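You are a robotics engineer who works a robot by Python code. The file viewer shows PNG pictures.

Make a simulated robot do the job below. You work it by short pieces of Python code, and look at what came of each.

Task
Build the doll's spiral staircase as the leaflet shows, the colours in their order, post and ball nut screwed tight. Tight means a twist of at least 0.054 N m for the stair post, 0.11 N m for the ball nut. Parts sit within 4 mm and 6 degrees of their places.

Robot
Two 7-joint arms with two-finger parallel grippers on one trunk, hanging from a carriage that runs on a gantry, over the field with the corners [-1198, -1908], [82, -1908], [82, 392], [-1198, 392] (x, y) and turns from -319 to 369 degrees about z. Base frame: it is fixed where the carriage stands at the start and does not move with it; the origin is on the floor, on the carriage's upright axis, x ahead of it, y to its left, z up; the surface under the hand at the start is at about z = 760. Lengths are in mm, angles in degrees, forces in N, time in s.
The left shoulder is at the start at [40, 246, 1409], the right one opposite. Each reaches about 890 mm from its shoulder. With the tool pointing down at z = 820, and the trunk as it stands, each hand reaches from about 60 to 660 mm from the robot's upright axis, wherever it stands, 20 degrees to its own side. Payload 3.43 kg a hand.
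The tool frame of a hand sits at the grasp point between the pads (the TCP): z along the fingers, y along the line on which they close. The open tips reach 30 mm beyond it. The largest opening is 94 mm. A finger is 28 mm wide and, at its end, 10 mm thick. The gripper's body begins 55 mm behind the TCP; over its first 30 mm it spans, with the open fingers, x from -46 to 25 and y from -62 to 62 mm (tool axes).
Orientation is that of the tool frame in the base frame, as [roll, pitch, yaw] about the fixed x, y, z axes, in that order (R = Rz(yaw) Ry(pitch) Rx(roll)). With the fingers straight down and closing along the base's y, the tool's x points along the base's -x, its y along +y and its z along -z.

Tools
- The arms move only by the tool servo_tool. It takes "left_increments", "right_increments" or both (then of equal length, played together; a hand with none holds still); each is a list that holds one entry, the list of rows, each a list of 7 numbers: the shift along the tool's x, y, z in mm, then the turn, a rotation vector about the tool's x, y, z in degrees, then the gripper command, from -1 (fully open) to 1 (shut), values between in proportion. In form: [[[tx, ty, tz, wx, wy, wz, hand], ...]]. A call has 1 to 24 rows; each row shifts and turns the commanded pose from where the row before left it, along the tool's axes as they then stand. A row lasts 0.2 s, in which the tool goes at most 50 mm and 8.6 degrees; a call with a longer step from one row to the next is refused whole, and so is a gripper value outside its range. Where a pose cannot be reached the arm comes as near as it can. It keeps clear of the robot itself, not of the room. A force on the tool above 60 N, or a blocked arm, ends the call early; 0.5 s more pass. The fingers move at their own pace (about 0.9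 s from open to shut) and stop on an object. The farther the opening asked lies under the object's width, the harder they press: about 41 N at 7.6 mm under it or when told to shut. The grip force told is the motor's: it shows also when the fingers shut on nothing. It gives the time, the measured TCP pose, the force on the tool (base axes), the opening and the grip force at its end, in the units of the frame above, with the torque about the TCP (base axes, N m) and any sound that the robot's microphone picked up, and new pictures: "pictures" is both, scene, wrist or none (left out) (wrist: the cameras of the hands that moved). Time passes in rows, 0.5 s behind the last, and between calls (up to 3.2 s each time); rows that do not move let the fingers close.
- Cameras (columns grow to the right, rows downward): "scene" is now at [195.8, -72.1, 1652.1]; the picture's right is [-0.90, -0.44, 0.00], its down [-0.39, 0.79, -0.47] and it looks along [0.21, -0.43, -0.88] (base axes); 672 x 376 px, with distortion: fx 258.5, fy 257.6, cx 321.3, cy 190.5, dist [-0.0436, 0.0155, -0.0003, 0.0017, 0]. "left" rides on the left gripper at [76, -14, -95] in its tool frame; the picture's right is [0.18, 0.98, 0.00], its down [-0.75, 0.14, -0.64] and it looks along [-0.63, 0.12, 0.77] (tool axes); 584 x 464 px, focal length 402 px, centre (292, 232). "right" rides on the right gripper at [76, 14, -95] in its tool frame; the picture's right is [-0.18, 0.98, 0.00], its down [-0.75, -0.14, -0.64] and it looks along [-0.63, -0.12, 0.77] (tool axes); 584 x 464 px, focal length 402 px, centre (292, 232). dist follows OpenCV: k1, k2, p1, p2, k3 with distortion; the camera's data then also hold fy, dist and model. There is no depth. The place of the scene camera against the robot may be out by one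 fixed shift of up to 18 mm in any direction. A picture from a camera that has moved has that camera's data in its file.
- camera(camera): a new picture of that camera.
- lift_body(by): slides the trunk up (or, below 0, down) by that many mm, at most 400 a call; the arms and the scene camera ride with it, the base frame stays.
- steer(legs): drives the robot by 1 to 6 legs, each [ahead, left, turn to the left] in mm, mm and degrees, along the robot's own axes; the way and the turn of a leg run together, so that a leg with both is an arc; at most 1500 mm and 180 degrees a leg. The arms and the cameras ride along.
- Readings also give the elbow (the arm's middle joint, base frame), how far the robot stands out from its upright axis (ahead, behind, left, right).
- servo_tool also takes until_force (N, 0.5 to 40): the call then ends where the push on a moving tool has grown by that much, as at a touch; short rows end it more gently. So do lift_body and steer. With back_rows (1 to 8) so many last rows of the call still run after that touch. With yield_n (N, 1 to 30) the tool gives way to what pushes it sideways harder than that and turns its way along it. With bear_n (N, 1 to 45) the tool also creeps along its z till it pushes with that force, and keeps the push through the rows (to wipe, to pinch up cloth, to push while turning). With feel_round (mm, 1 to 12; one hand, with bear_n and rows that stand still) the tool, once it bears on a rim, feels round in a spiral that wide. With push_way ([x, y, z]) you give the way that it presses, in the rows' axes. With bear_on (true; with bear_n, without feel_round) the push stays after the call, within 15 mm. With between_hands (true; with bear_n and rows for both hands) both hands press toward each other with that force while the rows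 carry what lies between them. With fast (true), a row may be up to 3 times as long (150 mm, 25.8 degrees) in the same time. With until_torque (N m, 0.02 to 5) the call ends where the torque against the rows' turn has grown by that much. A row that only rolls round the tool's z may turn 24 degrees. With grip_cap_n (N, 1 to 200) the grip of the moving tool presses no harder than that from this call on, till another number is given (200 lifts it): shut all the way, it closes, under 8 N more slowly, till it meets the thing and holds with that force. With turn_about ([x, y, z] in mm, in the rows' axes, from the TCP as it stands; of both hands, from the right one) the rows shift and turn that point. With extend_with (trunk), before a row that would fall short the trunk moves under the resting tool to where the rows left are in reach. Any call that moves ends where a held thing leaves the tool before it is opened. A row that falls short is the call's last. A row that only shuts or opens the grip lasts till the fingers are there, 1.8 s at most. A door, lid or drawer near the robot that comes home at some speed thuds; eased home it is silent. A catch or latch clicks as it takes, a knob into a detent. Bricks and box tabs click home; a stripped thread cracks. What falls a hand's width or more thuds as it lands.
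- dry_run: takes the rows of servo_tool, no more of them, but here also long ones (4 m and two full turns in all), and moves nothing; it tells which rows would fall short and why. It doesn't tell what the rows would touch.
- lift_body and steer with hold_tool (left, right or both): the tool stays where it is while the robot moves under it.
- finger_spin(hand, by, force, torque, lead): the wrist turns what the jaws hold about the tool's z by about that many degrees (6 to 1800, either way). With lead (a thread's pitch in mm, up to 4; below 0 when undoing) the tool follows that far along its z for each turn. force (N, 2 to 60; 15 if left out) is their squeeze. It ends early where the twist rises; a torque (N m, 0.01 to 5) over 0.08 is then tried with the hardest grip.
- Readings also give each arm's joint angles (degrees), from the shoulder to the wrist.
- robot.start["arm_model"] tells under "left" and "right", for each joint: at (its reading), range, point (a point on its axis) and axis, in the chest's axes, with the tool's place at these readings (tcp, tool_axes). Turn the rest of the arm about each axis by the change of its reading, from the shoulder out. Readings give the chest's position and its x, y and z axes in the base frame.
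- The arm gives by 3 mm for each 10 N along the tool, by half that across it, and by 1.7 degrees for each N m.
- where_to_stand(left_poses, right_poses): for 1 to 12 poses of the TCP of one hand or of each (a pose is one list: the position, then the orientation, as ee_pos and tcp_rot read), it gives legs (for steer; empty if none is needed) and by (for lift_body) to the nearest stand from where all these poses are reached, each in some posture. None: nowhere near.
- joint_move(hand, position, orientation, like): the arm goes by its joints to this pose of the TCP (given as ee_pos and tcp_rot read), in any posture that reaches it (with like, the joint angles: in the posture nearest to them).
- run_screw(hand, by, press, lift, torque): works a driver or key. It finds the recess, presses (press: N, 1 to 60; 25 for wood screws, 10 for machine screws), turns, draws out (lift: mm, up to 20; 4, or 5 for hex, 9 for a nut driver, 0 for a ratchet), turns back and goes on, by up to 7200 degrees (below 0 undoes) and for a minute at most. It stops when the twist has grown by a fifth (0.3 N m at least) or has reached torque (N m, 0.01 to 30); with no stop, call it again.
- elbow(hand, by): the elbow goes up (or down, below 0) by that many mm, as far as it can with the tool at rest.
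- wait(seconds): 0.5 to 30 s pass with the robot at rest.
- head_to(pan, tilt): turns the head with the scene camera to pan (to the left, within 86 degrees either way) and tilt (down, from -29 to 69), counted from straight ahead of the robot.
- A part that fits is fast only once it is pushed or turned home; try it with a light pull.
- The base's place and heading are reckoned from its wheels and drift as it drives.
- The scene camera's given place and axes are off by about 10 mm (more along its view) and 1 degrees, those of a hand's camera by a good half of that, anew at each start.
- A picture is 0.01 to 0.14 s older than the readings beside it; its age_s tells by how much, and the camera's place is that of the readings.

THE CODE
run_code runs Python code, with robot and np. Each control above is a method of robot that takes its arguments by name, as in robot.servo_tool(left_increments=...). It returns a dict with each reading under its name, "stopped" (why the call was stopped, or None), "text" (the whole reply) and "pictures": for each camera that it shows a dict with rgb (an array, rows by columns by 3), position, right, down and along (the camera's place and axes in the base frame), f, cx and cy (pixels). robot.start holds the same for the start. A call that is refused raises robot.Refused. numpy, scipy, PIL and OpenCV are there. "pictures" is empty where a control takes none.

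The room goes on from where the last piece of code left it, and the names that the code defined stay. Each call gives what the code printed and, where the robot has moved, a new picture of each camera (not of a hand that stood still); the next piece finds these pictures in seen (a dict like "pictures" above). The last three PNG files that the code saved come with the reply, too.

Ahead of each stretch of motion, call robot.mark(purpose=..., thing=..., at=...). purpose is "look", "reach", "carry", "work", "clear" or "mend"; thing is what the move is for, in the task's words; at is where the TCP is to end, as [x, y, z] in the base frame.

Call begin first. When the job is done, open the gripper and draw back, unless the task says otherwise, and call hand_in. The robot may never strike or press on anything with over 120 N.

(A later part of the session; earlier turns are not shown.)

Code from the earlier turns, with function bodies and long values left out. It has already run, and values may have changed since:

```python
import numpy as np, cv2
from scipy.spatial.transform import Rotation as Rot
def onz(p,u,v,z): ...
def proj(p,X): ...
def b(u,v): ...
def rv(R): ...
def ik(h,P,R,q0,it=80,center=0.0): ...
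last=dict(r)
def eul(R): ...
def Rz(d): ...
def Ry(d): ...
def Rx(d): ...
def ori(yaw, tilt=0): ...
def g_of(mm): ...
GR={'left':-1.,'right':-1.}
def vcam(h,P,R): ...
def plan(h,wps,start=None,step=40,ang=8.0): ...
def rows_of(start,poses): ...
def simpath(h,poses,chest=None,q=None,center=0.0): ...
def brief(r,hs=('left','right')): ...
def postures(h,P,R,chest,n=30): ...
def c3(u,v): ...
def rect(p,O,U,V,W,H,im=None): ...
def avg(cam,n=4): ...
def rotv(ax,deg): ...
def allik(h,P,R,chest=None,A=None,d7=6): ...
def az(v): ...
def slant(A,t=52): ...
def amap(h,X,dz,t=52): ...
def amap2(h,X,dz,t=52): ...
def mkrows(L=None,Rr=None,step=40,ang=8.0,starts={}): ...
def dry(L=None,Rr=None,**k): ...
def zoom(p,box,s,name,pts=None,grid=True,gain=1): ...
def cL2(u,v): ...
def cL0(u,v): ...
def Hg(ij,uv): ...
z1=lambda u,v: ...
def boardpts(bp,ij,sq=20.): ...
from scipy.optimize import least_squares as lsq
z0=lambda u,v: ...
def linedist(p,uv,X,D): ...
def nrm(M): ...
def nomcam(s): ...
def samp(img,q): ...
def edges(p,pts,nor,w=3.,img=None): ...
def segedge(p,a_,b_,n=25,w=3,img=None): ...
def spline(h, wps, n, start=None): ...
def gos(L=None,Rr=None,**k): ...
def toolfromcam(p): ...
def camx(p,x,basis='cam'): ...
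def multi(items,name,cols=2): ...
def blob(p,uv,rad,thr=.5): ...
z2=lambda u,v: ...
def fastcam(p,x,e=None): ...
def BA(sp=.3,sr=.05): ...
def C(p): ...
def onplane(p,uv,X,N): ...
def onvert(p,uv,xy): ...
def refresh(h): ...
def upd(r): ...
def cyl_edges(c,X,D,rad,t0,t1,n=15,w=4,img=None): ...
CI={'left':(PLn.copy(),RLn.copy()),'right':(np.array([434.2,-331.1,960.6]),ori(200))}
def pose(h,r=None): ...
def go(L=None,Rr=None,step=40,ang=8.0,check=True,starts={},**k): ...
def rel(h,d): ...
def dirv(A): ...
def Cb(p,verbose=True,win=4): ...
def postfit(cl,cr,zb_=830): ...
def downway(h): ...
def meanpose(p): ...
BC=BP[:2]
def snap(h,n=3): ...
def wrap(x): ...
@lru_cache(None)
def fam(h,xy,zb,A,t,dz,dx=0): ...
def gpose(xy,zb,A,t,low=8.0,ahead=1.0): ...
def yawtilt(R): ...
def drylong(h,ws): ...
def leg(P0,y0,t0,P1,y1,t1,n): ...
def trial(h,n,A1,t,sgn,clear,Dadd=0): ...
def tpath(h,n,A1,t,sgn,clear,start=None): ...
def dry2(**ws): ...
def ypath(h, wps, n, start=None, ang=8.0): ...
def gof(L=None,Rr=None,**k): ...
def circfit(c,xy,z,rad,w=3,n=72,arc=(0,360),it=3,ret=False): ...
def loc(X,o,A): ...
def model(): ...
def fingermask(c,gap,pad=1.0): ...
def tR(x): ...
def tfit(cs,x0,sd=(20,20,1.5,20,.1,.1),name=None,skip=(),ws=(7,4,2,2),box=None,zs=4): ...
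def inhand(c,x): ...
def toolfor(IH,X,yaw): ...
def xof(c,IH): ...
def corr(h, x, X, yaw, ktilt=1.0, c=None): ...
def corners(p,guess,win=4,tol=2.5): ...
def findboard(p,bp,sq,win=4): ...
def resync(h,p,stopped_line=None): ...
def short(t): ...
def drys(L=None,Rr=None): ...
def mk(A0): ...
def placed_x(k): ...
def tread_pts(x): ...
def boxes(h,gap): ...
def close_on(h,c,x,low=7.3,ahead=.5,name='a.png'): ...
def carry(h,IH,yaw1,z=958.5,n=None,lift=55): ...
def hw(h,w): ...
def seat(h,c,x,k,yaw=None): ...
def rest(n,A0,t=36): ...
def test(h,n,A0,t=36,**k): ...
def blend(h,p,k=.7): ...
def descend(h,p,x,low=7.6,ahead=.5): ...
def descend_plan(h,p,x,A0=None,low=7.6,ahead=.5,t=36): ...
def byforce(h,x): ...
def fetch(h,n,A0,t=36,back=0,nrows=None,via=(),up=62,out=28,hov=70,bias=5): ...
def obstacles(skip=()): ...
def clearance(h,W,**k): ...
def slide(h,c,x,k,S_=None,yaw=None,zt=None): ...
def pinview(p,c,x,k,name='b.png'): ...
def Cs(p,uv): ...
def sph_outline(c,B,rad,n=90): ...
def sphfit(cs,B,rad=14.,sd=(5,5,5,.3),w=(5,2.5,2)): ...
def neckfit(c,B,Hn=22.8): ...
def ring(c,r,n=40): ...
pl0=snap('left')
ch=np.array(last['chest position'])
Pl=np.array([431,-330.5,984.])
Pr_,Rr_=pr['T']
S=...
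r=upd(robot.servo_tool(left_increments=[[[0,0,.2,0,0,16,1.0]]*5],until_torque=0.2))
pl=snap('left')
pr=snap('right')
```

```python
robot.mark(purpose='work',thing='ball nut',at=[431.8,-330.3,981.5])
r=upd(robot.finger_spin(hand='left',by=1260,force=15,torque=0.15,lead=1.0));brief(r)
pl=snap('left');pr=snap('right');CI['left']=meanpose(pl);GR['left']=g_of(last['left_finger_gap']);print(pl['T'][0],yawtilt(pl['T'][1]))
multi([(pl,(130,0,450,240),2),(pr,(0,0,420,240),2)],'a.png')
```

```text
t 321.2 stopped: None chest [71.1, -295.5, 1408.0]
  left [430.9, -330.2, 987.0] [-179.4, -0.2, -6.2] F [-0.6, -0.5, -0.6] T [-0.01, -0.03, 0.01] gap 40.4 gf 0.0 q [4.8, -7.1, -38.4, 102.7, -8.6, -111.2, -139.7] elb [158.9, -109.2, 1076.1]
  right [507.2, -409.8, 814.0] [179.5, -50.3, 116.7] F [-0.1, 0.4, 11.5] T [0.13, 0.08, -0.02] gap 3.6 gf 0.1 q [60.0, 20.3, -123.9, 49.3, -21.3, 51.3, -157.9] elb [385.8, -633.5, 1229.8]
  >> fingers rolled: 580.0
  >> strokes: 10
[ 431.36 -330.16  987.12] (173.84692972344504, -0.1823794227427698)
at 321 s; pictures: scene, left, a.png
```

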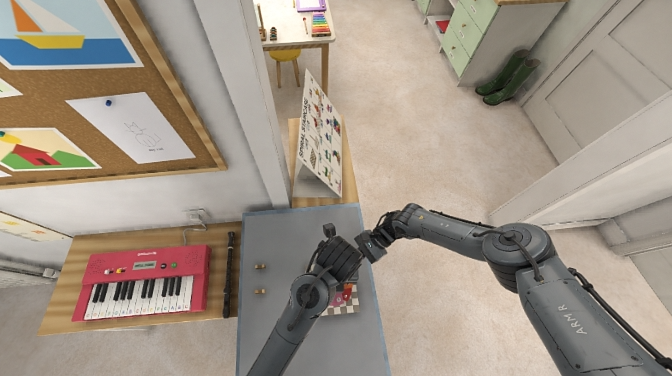

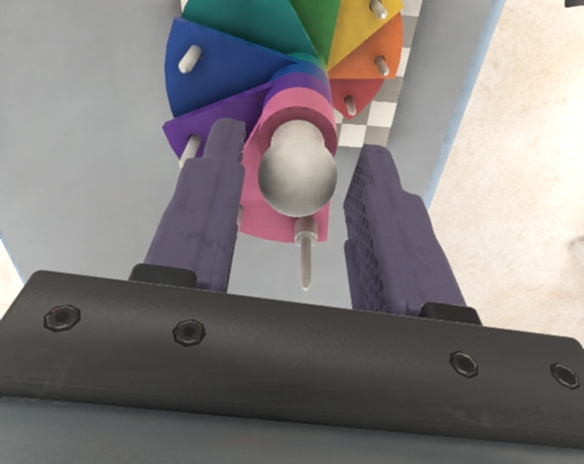

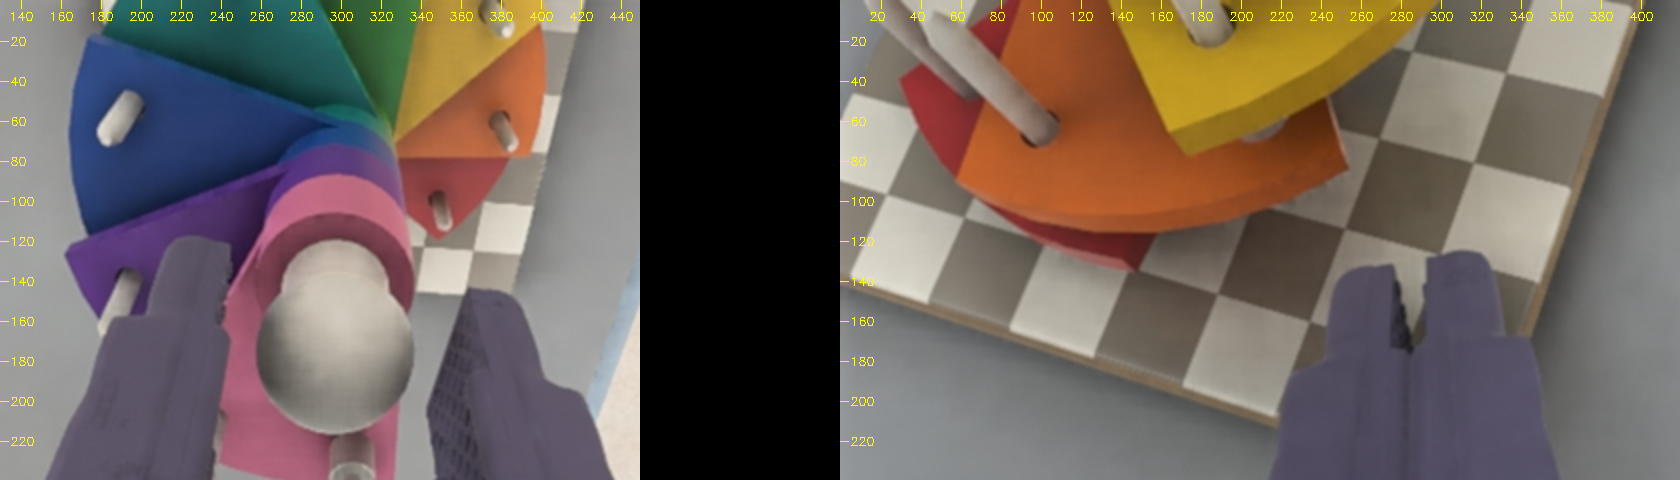

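```python
def nutgap(p,show=True):
    c=C(p);A_=az(c['position']-np.r_[BC,0])
    hb=circfit(c,BC,940.8,15.7,w=4,arc=(A_-75,A_+75))
    def fitz(z0):
        a_=np.linspace(A_-65,A_+65,40);U=np.array([dirv(a) for a in a_]);x=np.r_[z0,10.9,0]
        for it in range(3):
            cen=lambda x:np.r_[hb[:2],x[0]]+x[2]*dirv(A_+90)
            p0=proj(c,cen(x)+x[1]*U);T=np.gradient(p0,axis=0);T/=np.linalg.norm(T,axis=1)[:,None]
            e,g=edges(c,p0,np.c_[-T[:,1],T[:,0]],4 if it==0 else 2);e=e[g>5]
            f=lambda x:np.r_[np.linalg.norm(np.array([onz(c,*uv,x[0])[:2] for uv in e])-cen(x)[:2],axis=1)-x[1],(x[1]-10.9)*3]
            x=lsq(f,x,loss='cauchy',f_scale=.15).x
        return x
    x=fitz(943.);print('hub',hb,'nut bottom z,r,lat',x,'gap',round(x[0]-940.8,2))
    return np.r_[proj(c,ring(np.r_[hb[:2],940.8],hb[2])),proj(c,ring(np.r_[hb[:2],940.8],10.9))]
p1=nutgap(pl0);p2=nutgap(pl)
multi([(pl0,(245,80,355,170),7,p1),(pl,(245,80,355,170),7,p2)],'a.png')
```

```text
hub [ 431.78 -328.75   14.22] nut bottom z,r,lat [947.25  10.43   0.63] gap 6.45
hub [ 431.67 -329.49   16.03] nut bottom z,r,lat [941.07  10.75  -0.23] gap 0.27
at 321 s; pictures: a.png
```

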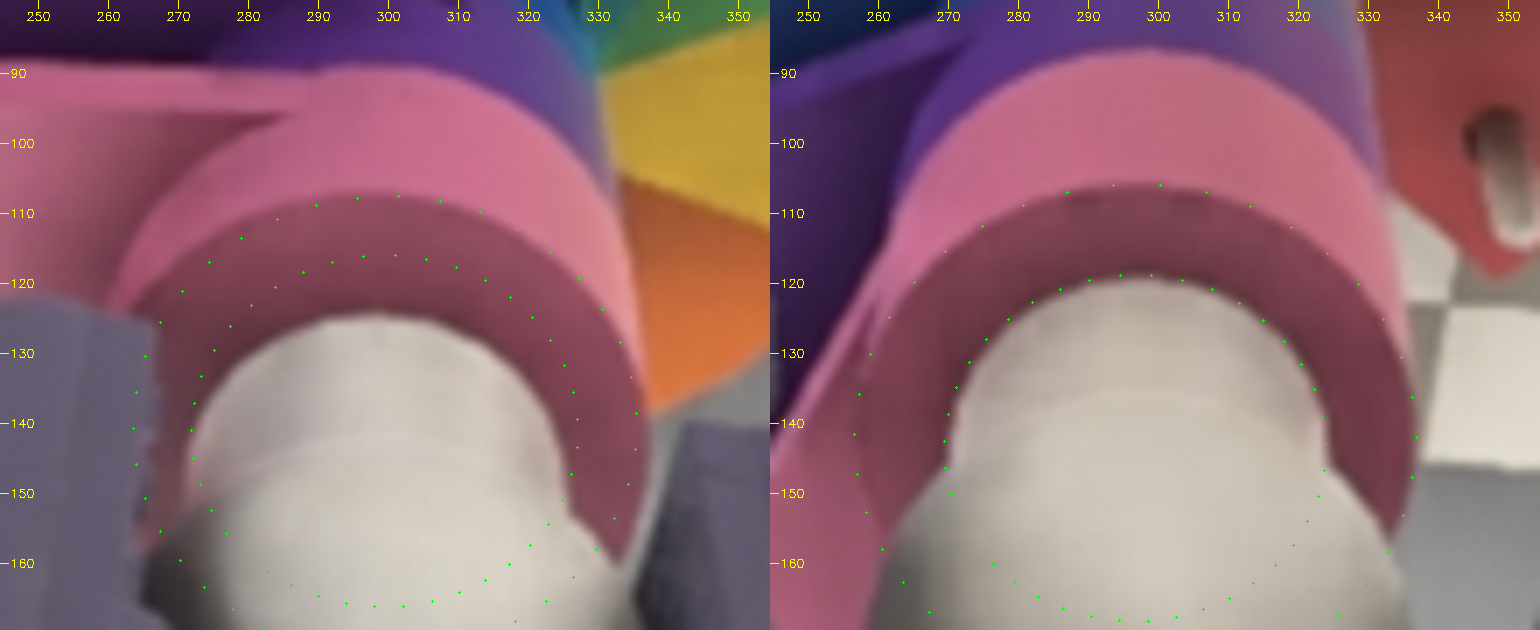

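```python
c=C(pl);B=sphfit([(c,40.4)],np.r_[BC,964.],14.1,sd=(5,5,2,.05));bt=c['TR'].T@(B[:3]-c['TP']);print('ball in tool',bt)
assert np.abs(bt[:2]).max()<3
robot.mark(purpose='work',thing='ball nut',at=[431.5,-330.2,982.5])
r=upd(robot.servo_tool(left_increments=[[[float(bt[0]*.5),float(bt[1]*.5),4,0,0,0,g_of(36)]]]));brief(r,('left',))
r=upd(robot.finger_spin(hand='left',by=720,force=15,torque=0.15,lead=1.0));brief(r)
pl=snap('left');pr=snap('right');CI['left']=meanpose(pl);GR['left']=g_of(last['left_finger_gap']);print(pl['T'][0],yawtilt(pl['T'][1]))
p2=nutgap(pl)
multi([(pl,(130,0,450,240),2),(pr,(0,0,420,240),2)],'a.png');zoom(pl,(245,80,355,170),7,'b.png',p2)
```

```text
ball [ 431.61 -329.77  964.27   14.1 ] inl 65 86
ball in tool [ 0.14 -0.18 22.85]
t 322.0 stopped: None chest [71.1, -295.5, 1408.0]
  left [430.2, -330.0, 981.7] [-179.4, -0.2, -6.2] F [-0.2, 0.4, -0.7] T [-0.02, -0.02, -0.01] gap 35.5 gf 0.0 q [4.7, -6.8, -38.4, 102.2, -8.6, -110.4, -139.7] elb [161.6, -109.5, 1074.5]
  >> left joints allow a turn about the tool's z of: [20.0, -110.0]
t 381.0 stopped: None chest [71.1, -295.5, 1408.4]
  left [430.5, -329.6, 984.8] [179.9, -1.2, -7.9] F [-0.1, 0.5, 0.1] T [-0.02, -0.02, 0.0] gap 41.5 gf 0.2 q [7.7, -2.7, -45.4, 103.0, 9.2, -109.6, -151.7] elb [178.3, -88.3, 1077.8]
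  right [507.2, -409.9, 814.0] [179.5, -50.3, 116.7] F [0.5, -0.1, 11.5] T [0.14, 0.11, -0.04] gap 3.6 gf 0.1 q [59.9, 20.2, -123.9, 49.2, -21.3, 51.3, -157.9] elb [387.3, -633.1, 1230.4]
  >> fingers rolled: 600.0
  >> strokes: 10
[ 431.63 -329.35  984.77] (172.10182450991084, -1.1776194077763154)
hub [ 431.47 -329.66   15.86] nut bottom z,r,lat [941.08  10.61  -0.02] gap 0.28
at 381 s; pictures: scene, left, a.png, b.png
```

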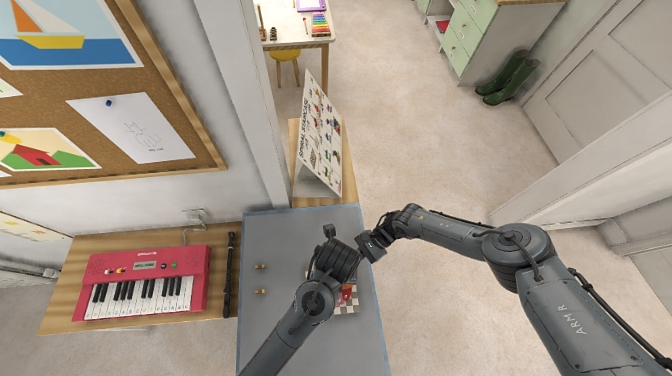

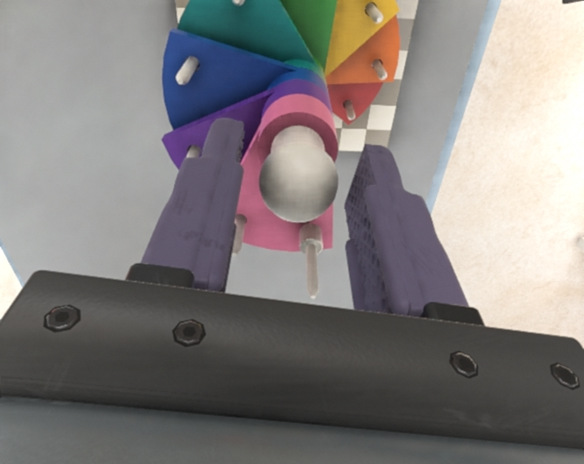

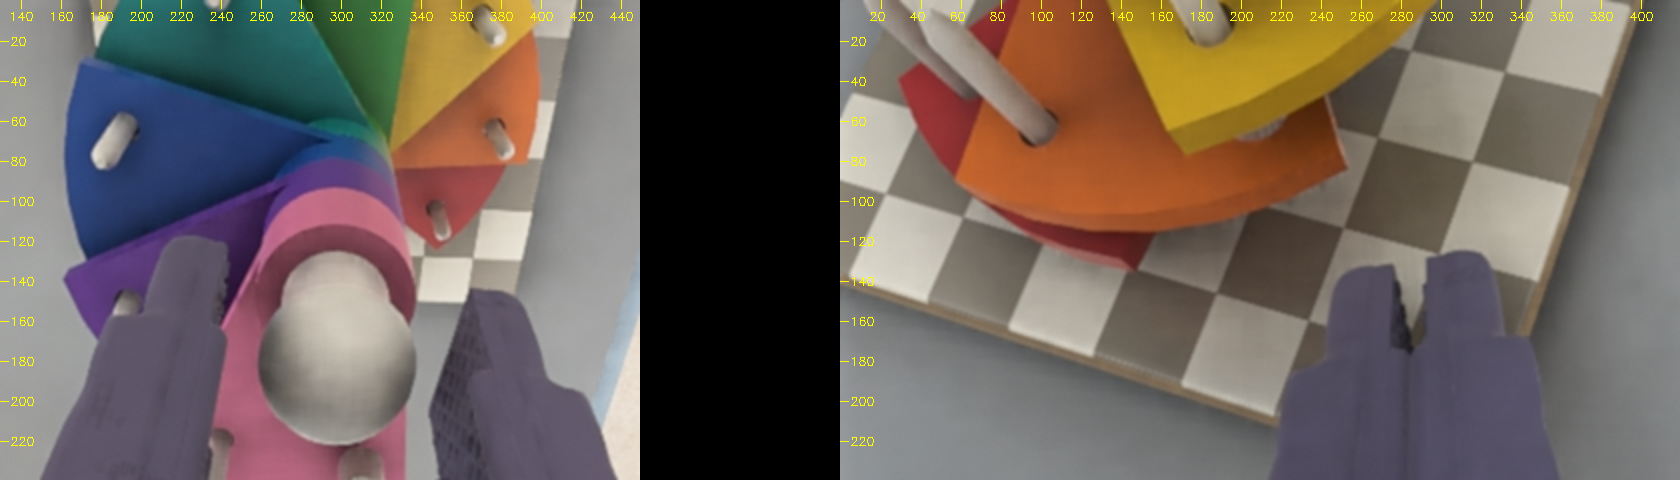

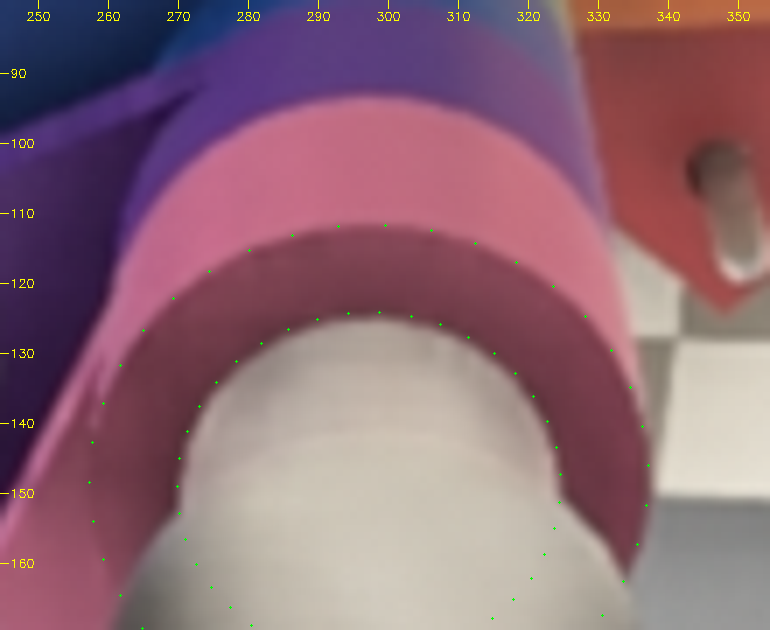

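```python
print(r['text'])
c=Cb(pl)
for nm,uv,z in (('pink pin top',(314,294),971.),):
    X=onz(c,*uv,z);print(nm,X,az(X-np.r_[BC,0]),np.linalg.norm(X[:2]-BC))
c=C(pl);B=sphfit([(c,41.5)],np.r_[BC,964.],14.1,sd=(5,5,2,.05));bt=c['TR'].T@(B[:3]-c['TP']);print('ball in tool',bt)
q_=robot.camera(camera='left');print(q_.keys());print(q_['text'][:600])
```

```text
time: 381.0
left_ee_pos: [430.5, -329.6, 984.8]
left_tcp_rot: [179.9, -1.2, -7.9]
left_wrist_force: [-0.1, 0.5, 0.1]
left_mean force: [0.9, 0.08, -0.4]
left_ft_torque: [-0.02, -0.02, 0.0]
left_finger_gap: 41.5
left_grip_force: 0.2
left_joint angles: [7.7, -2.7, -45.4, 103.0, 9.2, -109.6, -151.7]
left_elbow: [178.3, -88.3, 1077.8]
right_ee_pos: [507.2, -409.9, 814.0]
right_tcp_rot: [179.5, -50.3, 116.7]
right_wrist_force: [0.5, -0.1, 11.5]
right_mean force: [-0.24, -0.19, 12.27]
right_still pressing with: 12
right_ft_torque: [0.14, 0.11, -0.04]
right_finger_gap: 3.6
right_grip_force: 0.1
right_joint angles: [59.9, 20.2, -123.9, 49.2, -21.3, 51.3, -157.9]
right_elbow: [387.3, -633.1, 1230.4]
trunk travel left (down, up): [-642.0, 139.0]
robot x, y, heading: [68.1, -298.0, 0.4]
stands out: [563.0, 94.0, 313.0, 420.0]
chest position: [71.1, -295.5, 1408.4]
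chest axes: [[1.0, 0.0077, 0.0006], [-0.0077, 1.0, -0.0002], [-0.0006, 0.0001, 1.0]]
head pan, tilt: [-4.9, 62.0]
fingers rolled: 600.0
strokes: 10
left 2 corners; pose corr [ 0.18 -0.53  0.73 -0.05  0.    0.  ] rms 0.2
pink pin top [ 380.3  -339.81  971.  ] -170.08498258676966 52.326908682835025
ball [ 430.9  -329.74  963.53   14.1 ] inl 68 86
ball in tool [-1.1   0.42 21.22]
dict_keys(['stopped', 'text', 'taken', 'pictures'])
taken
at 381 s; pictures: none, as the robot has not moved
```

```python
robot.mark(purpose='work',thing='ball nut',at=[431.2,-329.8,982.5])
r=upd(robot.servo_tool(left_increments=[[[-.6,.3,2,0,0,0,g_of(34)],[0,0,0,0,0,0,1.0],[0,0,0,0,0,0,1.0]]],grip_cap_n=28));brief(r,('left',))
r=upd(robot.servo_tool(left_increments=[[[0,0,0,0,0,1.0,1.0]]*10],until_torque=0.12));brief(r)
pl=snap('left');pr=snap('right');CI['left']=meanpose(pl);GR['left']=1.0;print(pl['T'][0],yawtilt(pl['T'][1]))
```

```text
t 382.7 stopped: None chest [71.2, -295.7, 1408.3]
  left [430.3, -329.9, 982.4] [179.8, -0.8, -7.9] F [0.9, -1.0, 0.9] T [-0.06, 0.03, 0.03] gap 26.2 gf 24.1 q [7.5, -2.8, -45.2, 102.8, 9.2, -109.6, -151.9] elb [174.5, -90.4, 1078.8]
  >> left joints allow a turn about the tool's z of: [30.0, -110.0]
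t 385.4 stopped: None chest [71.3, -295.5, 1408.5]
  left [430.0, -330.1, 982.3] [-180.0, -1.0, -17.6] F [4.9, 1.5, 0.6] T [-0.03, -0.02, 0.01] gap 26.2 gf 23.9 q [5.8, -4.3, -42.2, 103.0, 1.2, -109.3, -156.8] elb [164.4, -94.1, 1079.8]
  right [506.8, -409.4, 815.3] [179.5, -50.3, 116.7] F [-0.6, -0.2, 12.2] T [0.12, 0.07, -0.02] gap 3.6 gf 0.0 q [59.9, 20.2, -123.9, 49.2, -21.3, 51.3, -157.9] elb [387.3, -633.1, 1230.4]
  >> left joints allow a turn about the tool's z of: [20.0, -120.0]
[ 430.25 -329.78  981.99] (162.45671194293658, -1.012082923853802)
at 385 s; pictures: scene, left
```

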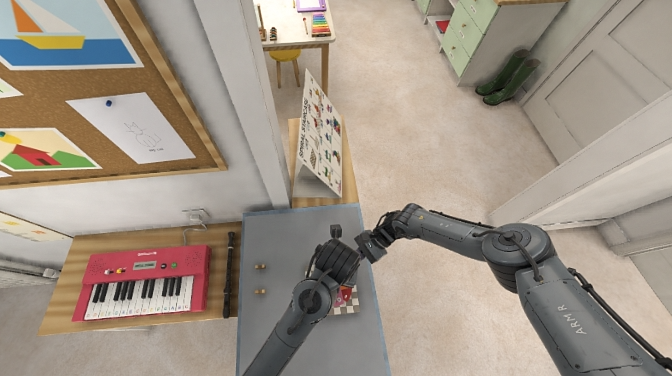

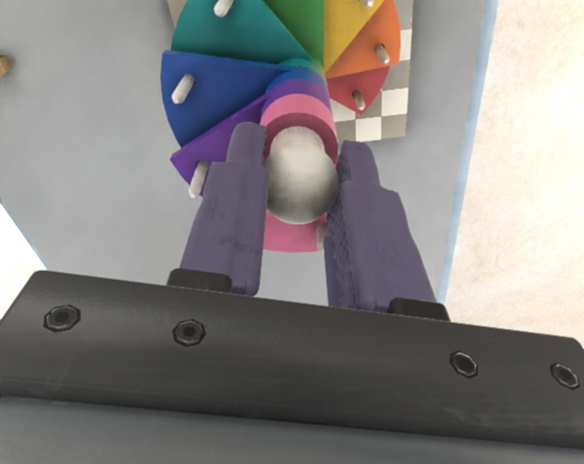

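```python
robot.mark(purpose='work',thing='ball nut',at=[431.2,-329.8,981.5])
r=upd(robot.finger_spin(hand='left',by=480,force=20,torque=0.15,lead=1.0));brief(r)
plp=pl;pl=snap('left');pr=snap('right');CI['left']=meanpose(pl);GR['left']=g_of(last['left_finger_gap']);print(pl['T'][0],yawtilt(pl['T'][1]))
p2=nutgap(pl)
c=C(pl);B=sphfit([(c,last['left_finger_gap'])],np.r_[BC,964.],14.1,sd=(5,5,2,.05));bt=c['TR'].T@(B[:3]-c['TP']);print('ball in tool',bt)
multi([(pl,(130,0,450,240),2),(pr,(0,0,420,240),2)],'a.png');zoom(pl,(245,80,355,170),7,'b.png',p2)
```

```text
t 414.5 stopped: the twist at the wrist rose to the torque asked for chest [71.1, -295.5, 1408.5]
  left [430.0, -330.4, 982.4] [178.9, -0.3, 65.2] F [0.2, 0.2, 0.5] T [-0.03, 0.02, 0.02] gap 41.3 gf 0.0 q [14.0, 1.1, -55.7, 101.4, 33.6, -111.1, -92.0] elb [207.4, -69.0, 1082.6]
  right [506.6, -409.4, 815.3] [179.5, -50.3, 116.7] F [0.0, 0.1, 13.0] T [0.12, 0.11, -0.04] gap 3.6 gf 0.0 q [59.9, 20.2, -123.9, 49.1, -21.3, 51.3, -157.9] elb [387.3, -633.1, 1230.4]
  >> fingers rolled: 210.0
  >> strokes: 5
  >> stopped: the twist at the wrist rose to the torque asked for
[ 430.36 -330.86  982.83] (-114.7430105337998, -0.33509393180066976)
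hub [ 431.29 -330.91   15.74] nut bottom z,r,lat [940.99  10.63   0.26] gap 0.19
ball [ 430.89 -331.73  962.59   14.09] inl 81 86
ball in tool [-0.69  0.47 20.25]
at 415 s; pictures: scene, left, a.png, b.png
```

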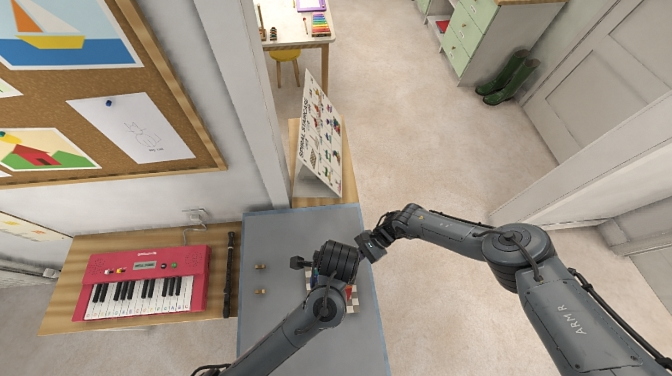

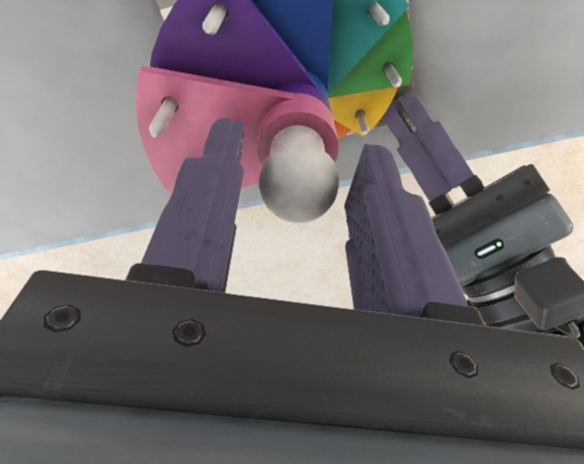

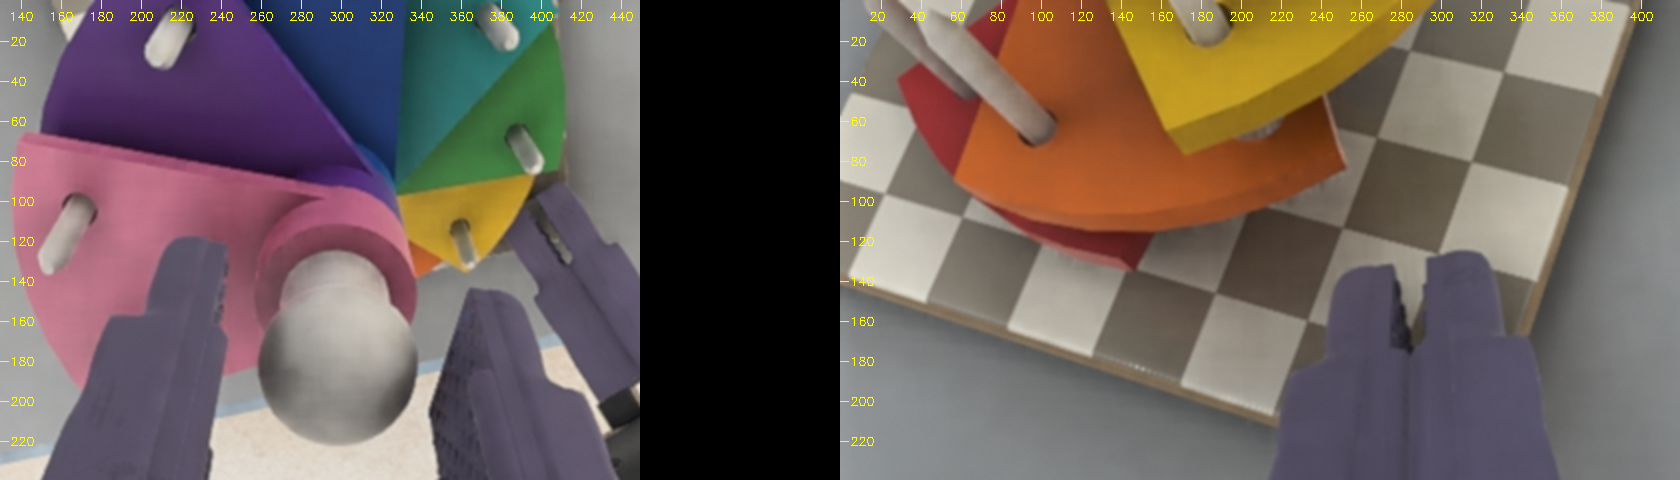

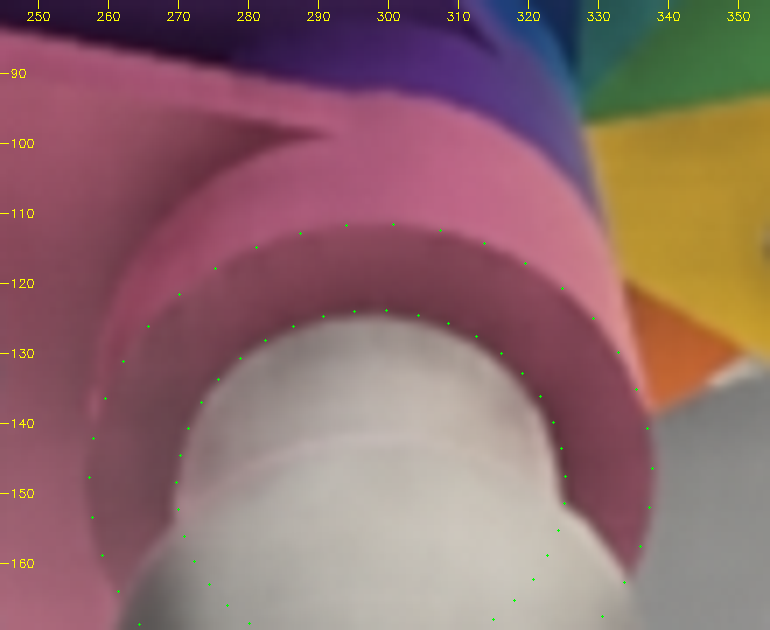

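```python
CI['right']=meanpose(pr);GR['right']=g_of(3.6)
P0,R0=CI['left'];d=dirv(-50);ax=np.cross([0,0,-1],d)
def lp(up,back,t):
    R=Rot.from_rotvec(ax*np.radians(t)).as_matrix()@R0
    return (P0+R0@[0,0,25]+np.array([0,0,up])-back*d-R@[0,0,25],R)
WL=[(*lp(u,b,t),g_of(g)) for u,b,t,g in ((14,0,2,44),(34,0,6,48),(56,6,11,58),(74,28,17,68),(84,58,22,76),(88,88,26,80),(88,110,28,80))]
Pe=np.r_[BC+175*dirv(-60)[:2],985.]
WR=ypath('right',[(CI['right'][0]+np.r_[16*dirv(-60)[:2],22],-63,-52,g_of(6)),(Pe,-60,-82,g_of(70))],7)
print(dry2(left=[w[:2] for w in WL],right=[w[:2] for w in WR]))
for h,W in (('left',WL),('right',WR)):
    clearance(h,W,skip=('ball',),thr=15)
    q=np.array(last[h+'_joint angles'])
    for w in W:
        S=allik(h,w[0],w[1],d7=3);dd=np.abs(S[:,:7]-q).max(1);k=np.argmin(dd);q=S[k,:7];print(w[0].round(),S[k].round(),round(dd[k],1))
```

```text
every row is in reach
left close: {('pink', 'tip-1'): (14.4, 2), ('pink', 'fing-1'): (14.7, 1)}
[ 430. -330.  997.] [  15.    2.  -57.  104.   37. -112.  -93.    3.  215.  -61. 1085.] 3.1
[ 429. -329. 1017.] [  15.    4.  -57.  109.   38. -111.  -93.    4.  213.  -53. 1084.] 4.8
[ 423. -323. 1038.] [  14.    6.  -57.  115.   38. -110.  -93.    5.  205.  -39. 1082.] 6.4
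[ 408. -304. 1056.] [  12.   12.  -60.  124.   46. -108.  -96.    7.  197.   -6. 1082.] 8.7
[ 387. -279. 1065.] [   9.   18.  -61.  132.   51. -103.  -99.   12.  177.   29. 1084.] 8.2
[ 367. -255. 1068.] [  -1.   21.  -56.  139.   49.  -97. -102.    5.  122.   47. 1082.] 10.0
[ 352. -238. 1068.] [  -6.   23.  -55.  143.   54.  -94. -108.    1.   95.   61. 1086.] 6.0
right close: {('orange', 'tip-1'): (13.4, 1)}
[ 514. -423.  837.] [  62.   22. -124.   51.  -23.   54. -159.   13.  392. -645. 1244.] 2.8
[ 516. -435.  859.] [  62.   24. -121.   50.  -29.   60. -164.    8.  390. -654. 1247.] 5.9
[ 517. -446.  883.] [  63.   25. -119.   49.  -33.   66. -168.    4.  390. -660. 1251.] 6.5
[ 518. -457.  907.] [  65.   27. -121.   50.  -29.   73. -165.    7.  390. -671. 1260.] 6.5
[ 519. -466.  932.] [  66.   29. -122.   52.  -25.   79. -162.   10.  389. -681. 1268.] 5.9
[ 519. -475.  958.] [  67.   31. -122.   53.  -22.   84. -159.   13.  387. -692. 1275.] 5.4
[ 519. -482.  985.] [  68.   33. -121.   55.  -20.   89. -156.   16.  384. -702. 1282.] 4.9
at 415 s; pictures: scene
```

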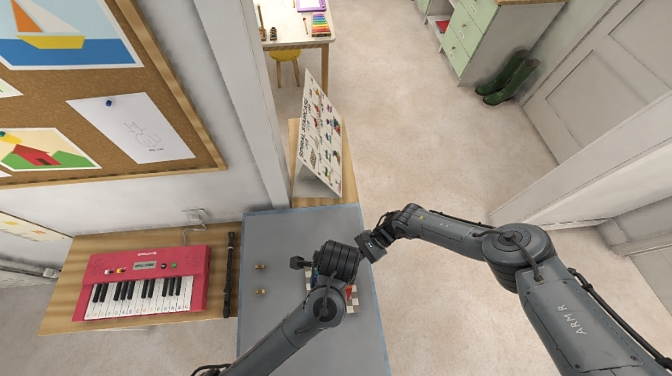

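```python
def lp(up,back,t):
    R=Rot.from_rotvec(ax*np.radians(t)).as_matrix()@R0
    return (P0+R0@[0,0,25]+np.array([0,0,up])+back*dirv(85)-R@[0,0,25],R)
WL=[(*lp(u,b,t),g_of(g)) for u,b,t,g in ((14,0,2.5,44),(34,0,6.5,48),(56,6,12,58),(72,28,17,68),(80,62,22,78),(82,98,25,86),(82,125,27,90))]
WR=ypath('right',[(CI['right'][0]+np.r_[16*dirv(-60)[:2],22],-63,-52,g_of(6)),(Pe,-60,-82,g_of(80))],7)
q=np.array(last['left_joint angles'])
for w in WL:
    S=allik('left',w[0],w[1],d7=3);dd=np.abs(S[:,:7]-q).max(1);k=np.argmin(dd);q=S[k,:7];print(w[0].round(),S[k].round(),round(dd[k],1));assert dd[k]<20
robot.mark(purpose='clear',thing='ball nut and staircase',at=[float(v) for v in WL[-1][0]])
r=gos(L=WL,Rr=WR)
pl=snap('left');pr=snap('right')
zoom(pr,(140,0,480,300),3,'a.png',grid=False)
```

```text
[ 430. -330.  997.] [  15.    2.  -57.  105.   37. -111.  -93.    4.  213.  -60. 1085.] 3.2
[ 429. -329. 1017.] [  14.    4.  -57.  109.   37. -111.  -93.    4.  210.  -52. 1084.] 4.8
[ 428. -321. 1038.] [  14.    7.  -58.  115.   42. -110.  -96.    5.  210.  -36. 1084.] 5.9
[ 428. -297. 1054.] [  13.   10.  -57.  122.   49. -108. -102.    7.  202.  -13. 1083.] 6.3
[ 430. -262. 1061.] [   5.   12.  -49.  128.   50. -104. -111.   11.  161.   -3. 1075.] 9.0
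[ 432. -225. 1062.] [  -1.   10.  -40.  131.   53. -103. -123.   12.  126.   -8. 1071.] 12.0
[ 434. -198. 1062.] [  -7.    5.  -30.  133.   50. -102. -132.   11.   92.  -35. 1069.] 9.7
t 416.5 stopped: None chest [70.7, -295.4, 1408.5]
  left [433.8, -197.1, 1060.1] [154.7, 11.0, 62.7] F [-1.0, -1.1, 1.9] T [0.0, -0.03, 0.01] gap 89.3 gf 0.1 q [-9.1, 1.8, -26.8, 132.8, 44.6, -101.8, -131.2] elb [83.0, -51.3, 1070.9]
  right [517.2, -479.9, 980.7] [-177.5, -81.3, 117.4] F [0.7, -0.3, -0.4] T [-0.02, 0.0, 0.01] gap 79.7 gf 0.1 q [67.8, 33.7, -122.2, 55.7, -14.2, 87.9, -151.1] elb [382.0, -708.7, 1283.8]
  >> left joints allow a turn about the tool's z of: [50.0, -90.0]
  >> right joints allow a turn about the tool's z of: [310.0, -90.0]
  true left [ 433.3  -196.25 1060.17] err [-0.69  1.42 -1.78] [-0.09  0.55 -0.29]
  true right [ 516.9  -479.82  982.77] err [-2.45  2.53 -2.23] [-0.87  0.03 -0.02]
at 417 s; pictures: scene, right, left, a.png
```

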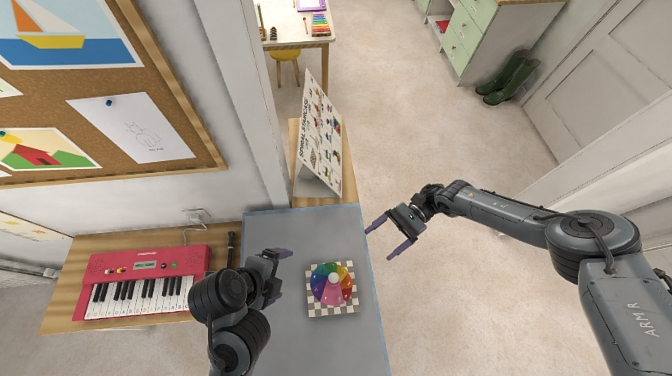

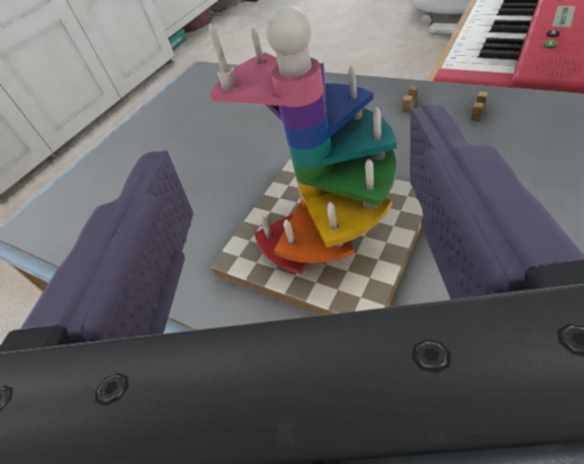

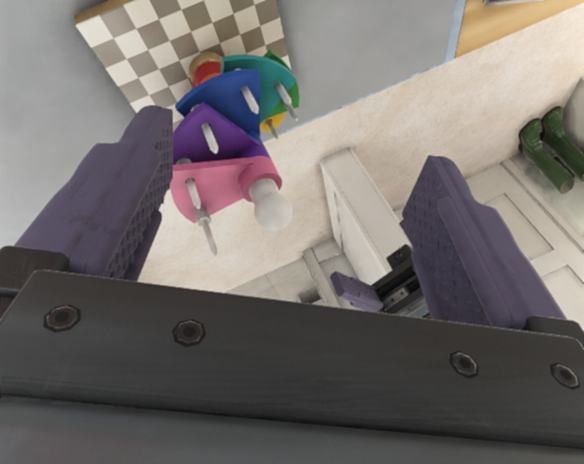

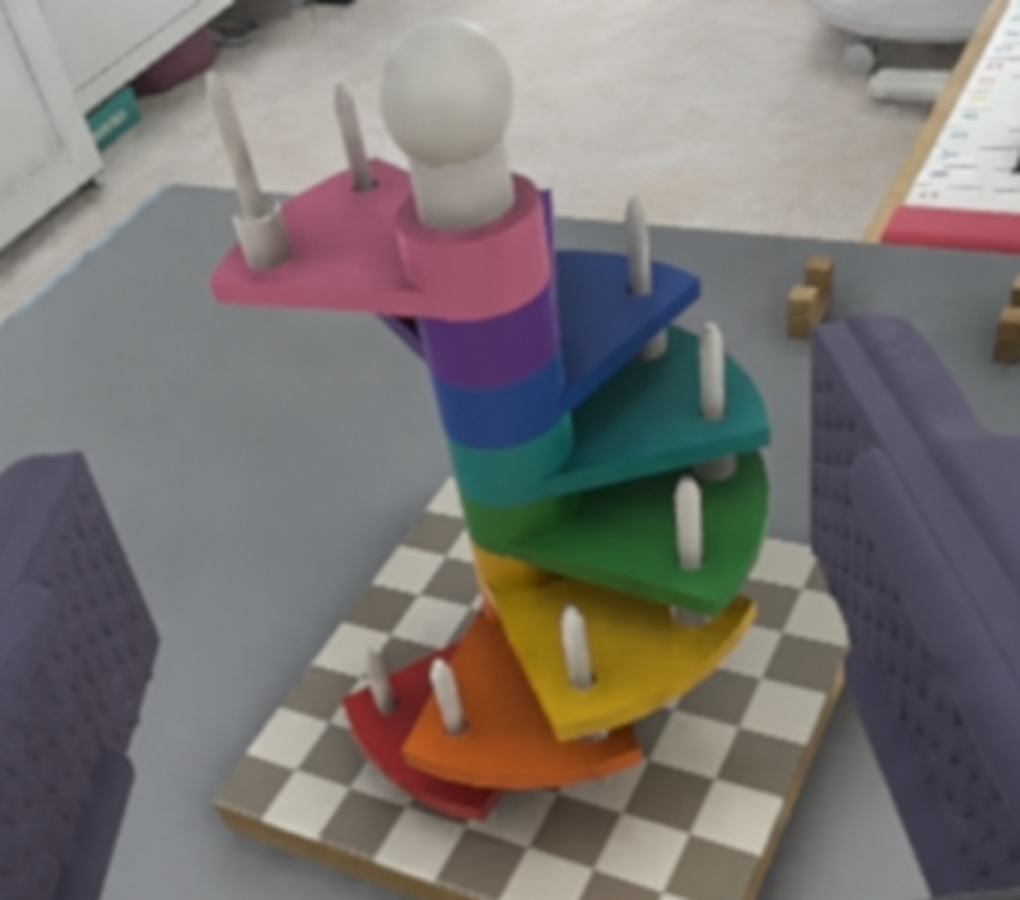

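```python
cr=Cb(pr);cl=Cb(pl)
tops=np.array([np.r_[BC+52*dirv(-90+40*k)[:2],971.-18*(7-k)] for k in range(-1,8)])
ps_=robot.camera(camera='scene')['pictures']['scene']
multi([(pr,(195,0,425,320),3,proj(cr,tops)),(pl,(130,0,330,270),3,proj(cl,tops))],'a.png')
zoom(pr,(255,0,335,110),8,'b.png',grid=False)
zoom(ps_,(285,60,365,205),6,'c.png',grid=False)
```

```text
right 8 corners; pose corr [ 0.41 -1.2  -0.48 -0.05  0.08 -0.18] rms 0.08
left 13 corners; pose corr [ 1.28 -0.04  0.88 -0.07 -0.09 -0.03] rms 0.05
at 417 s; pictures: a.png, b.png, c.png
```

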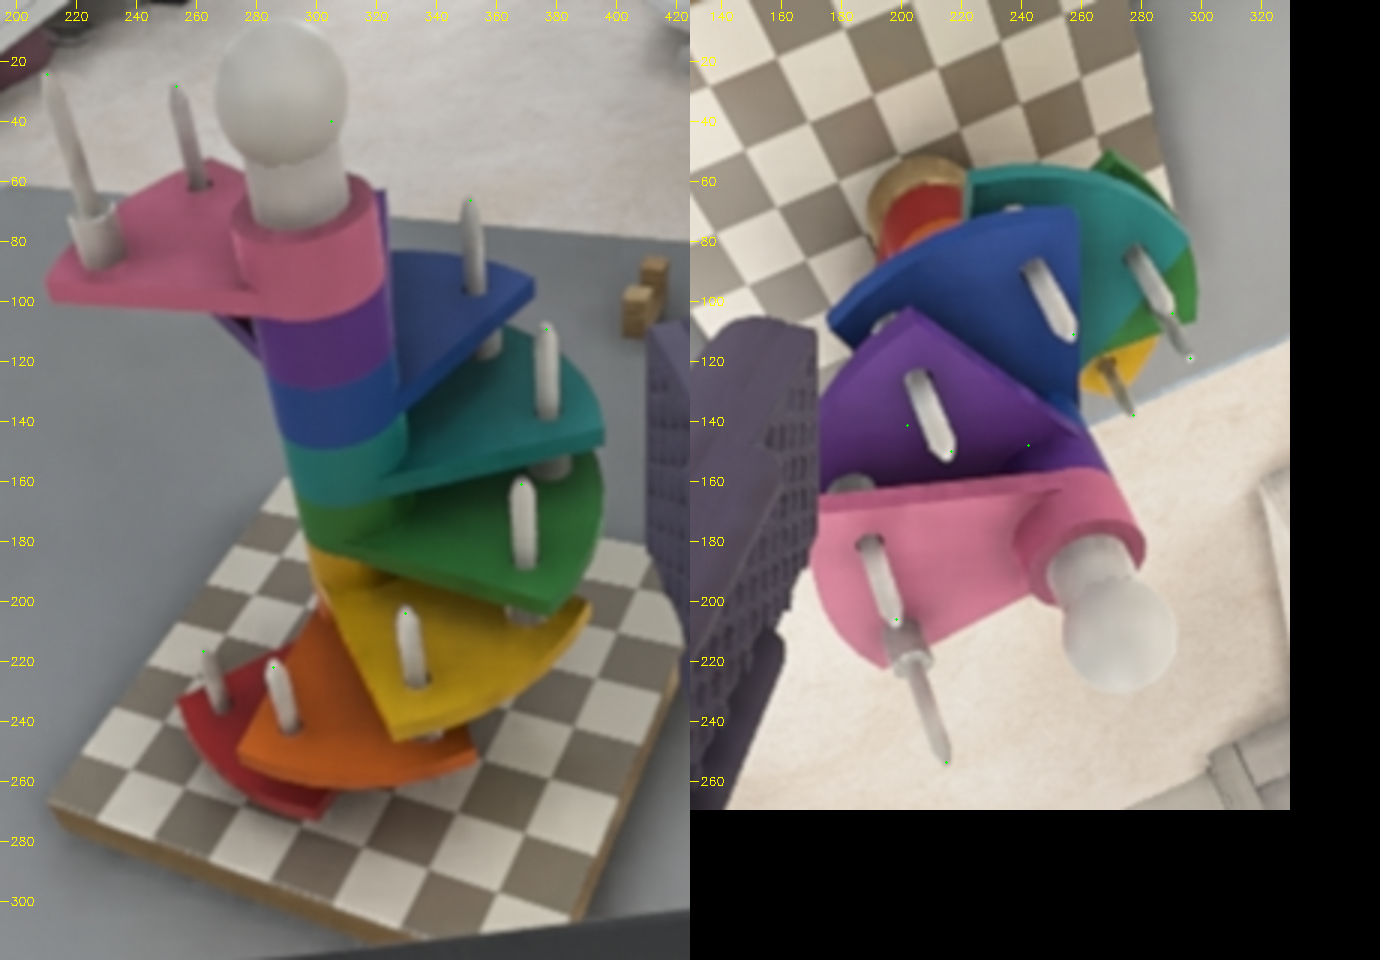

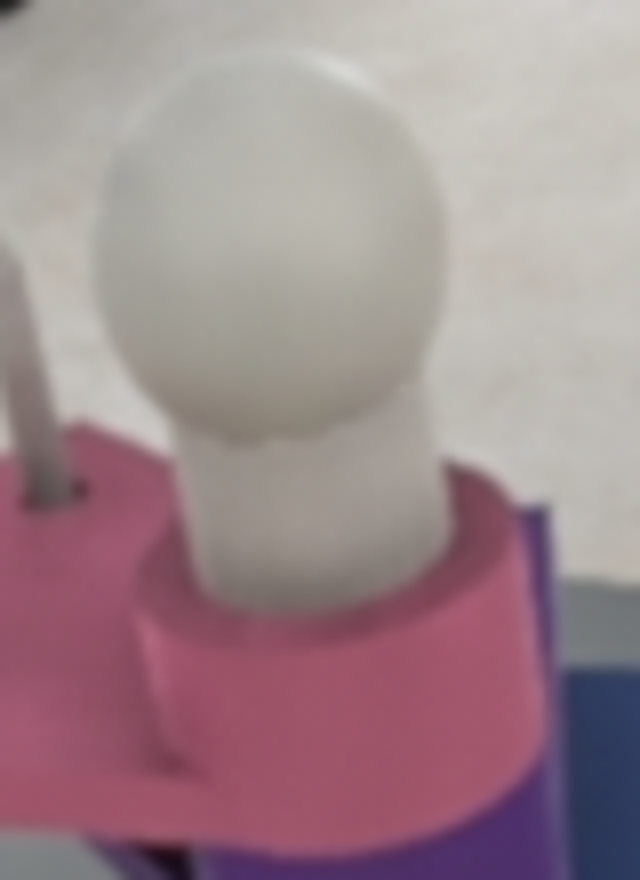

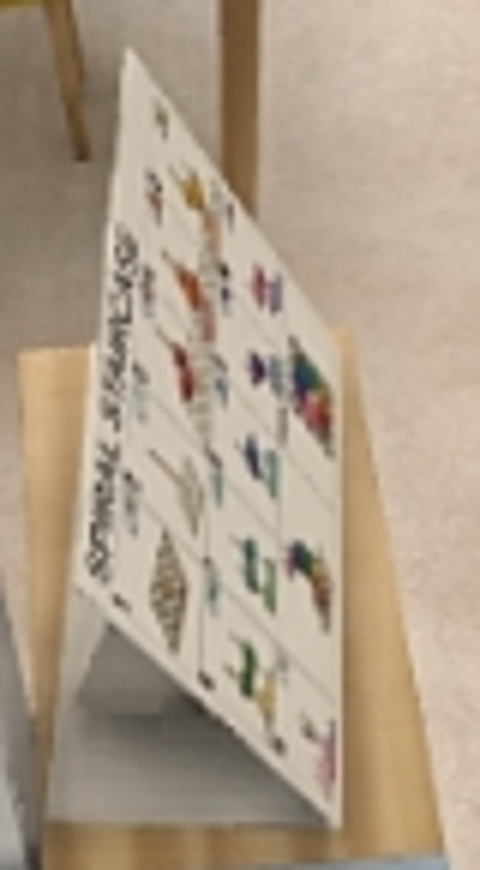

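Request:
hand_in()

```text
Handed in.
```

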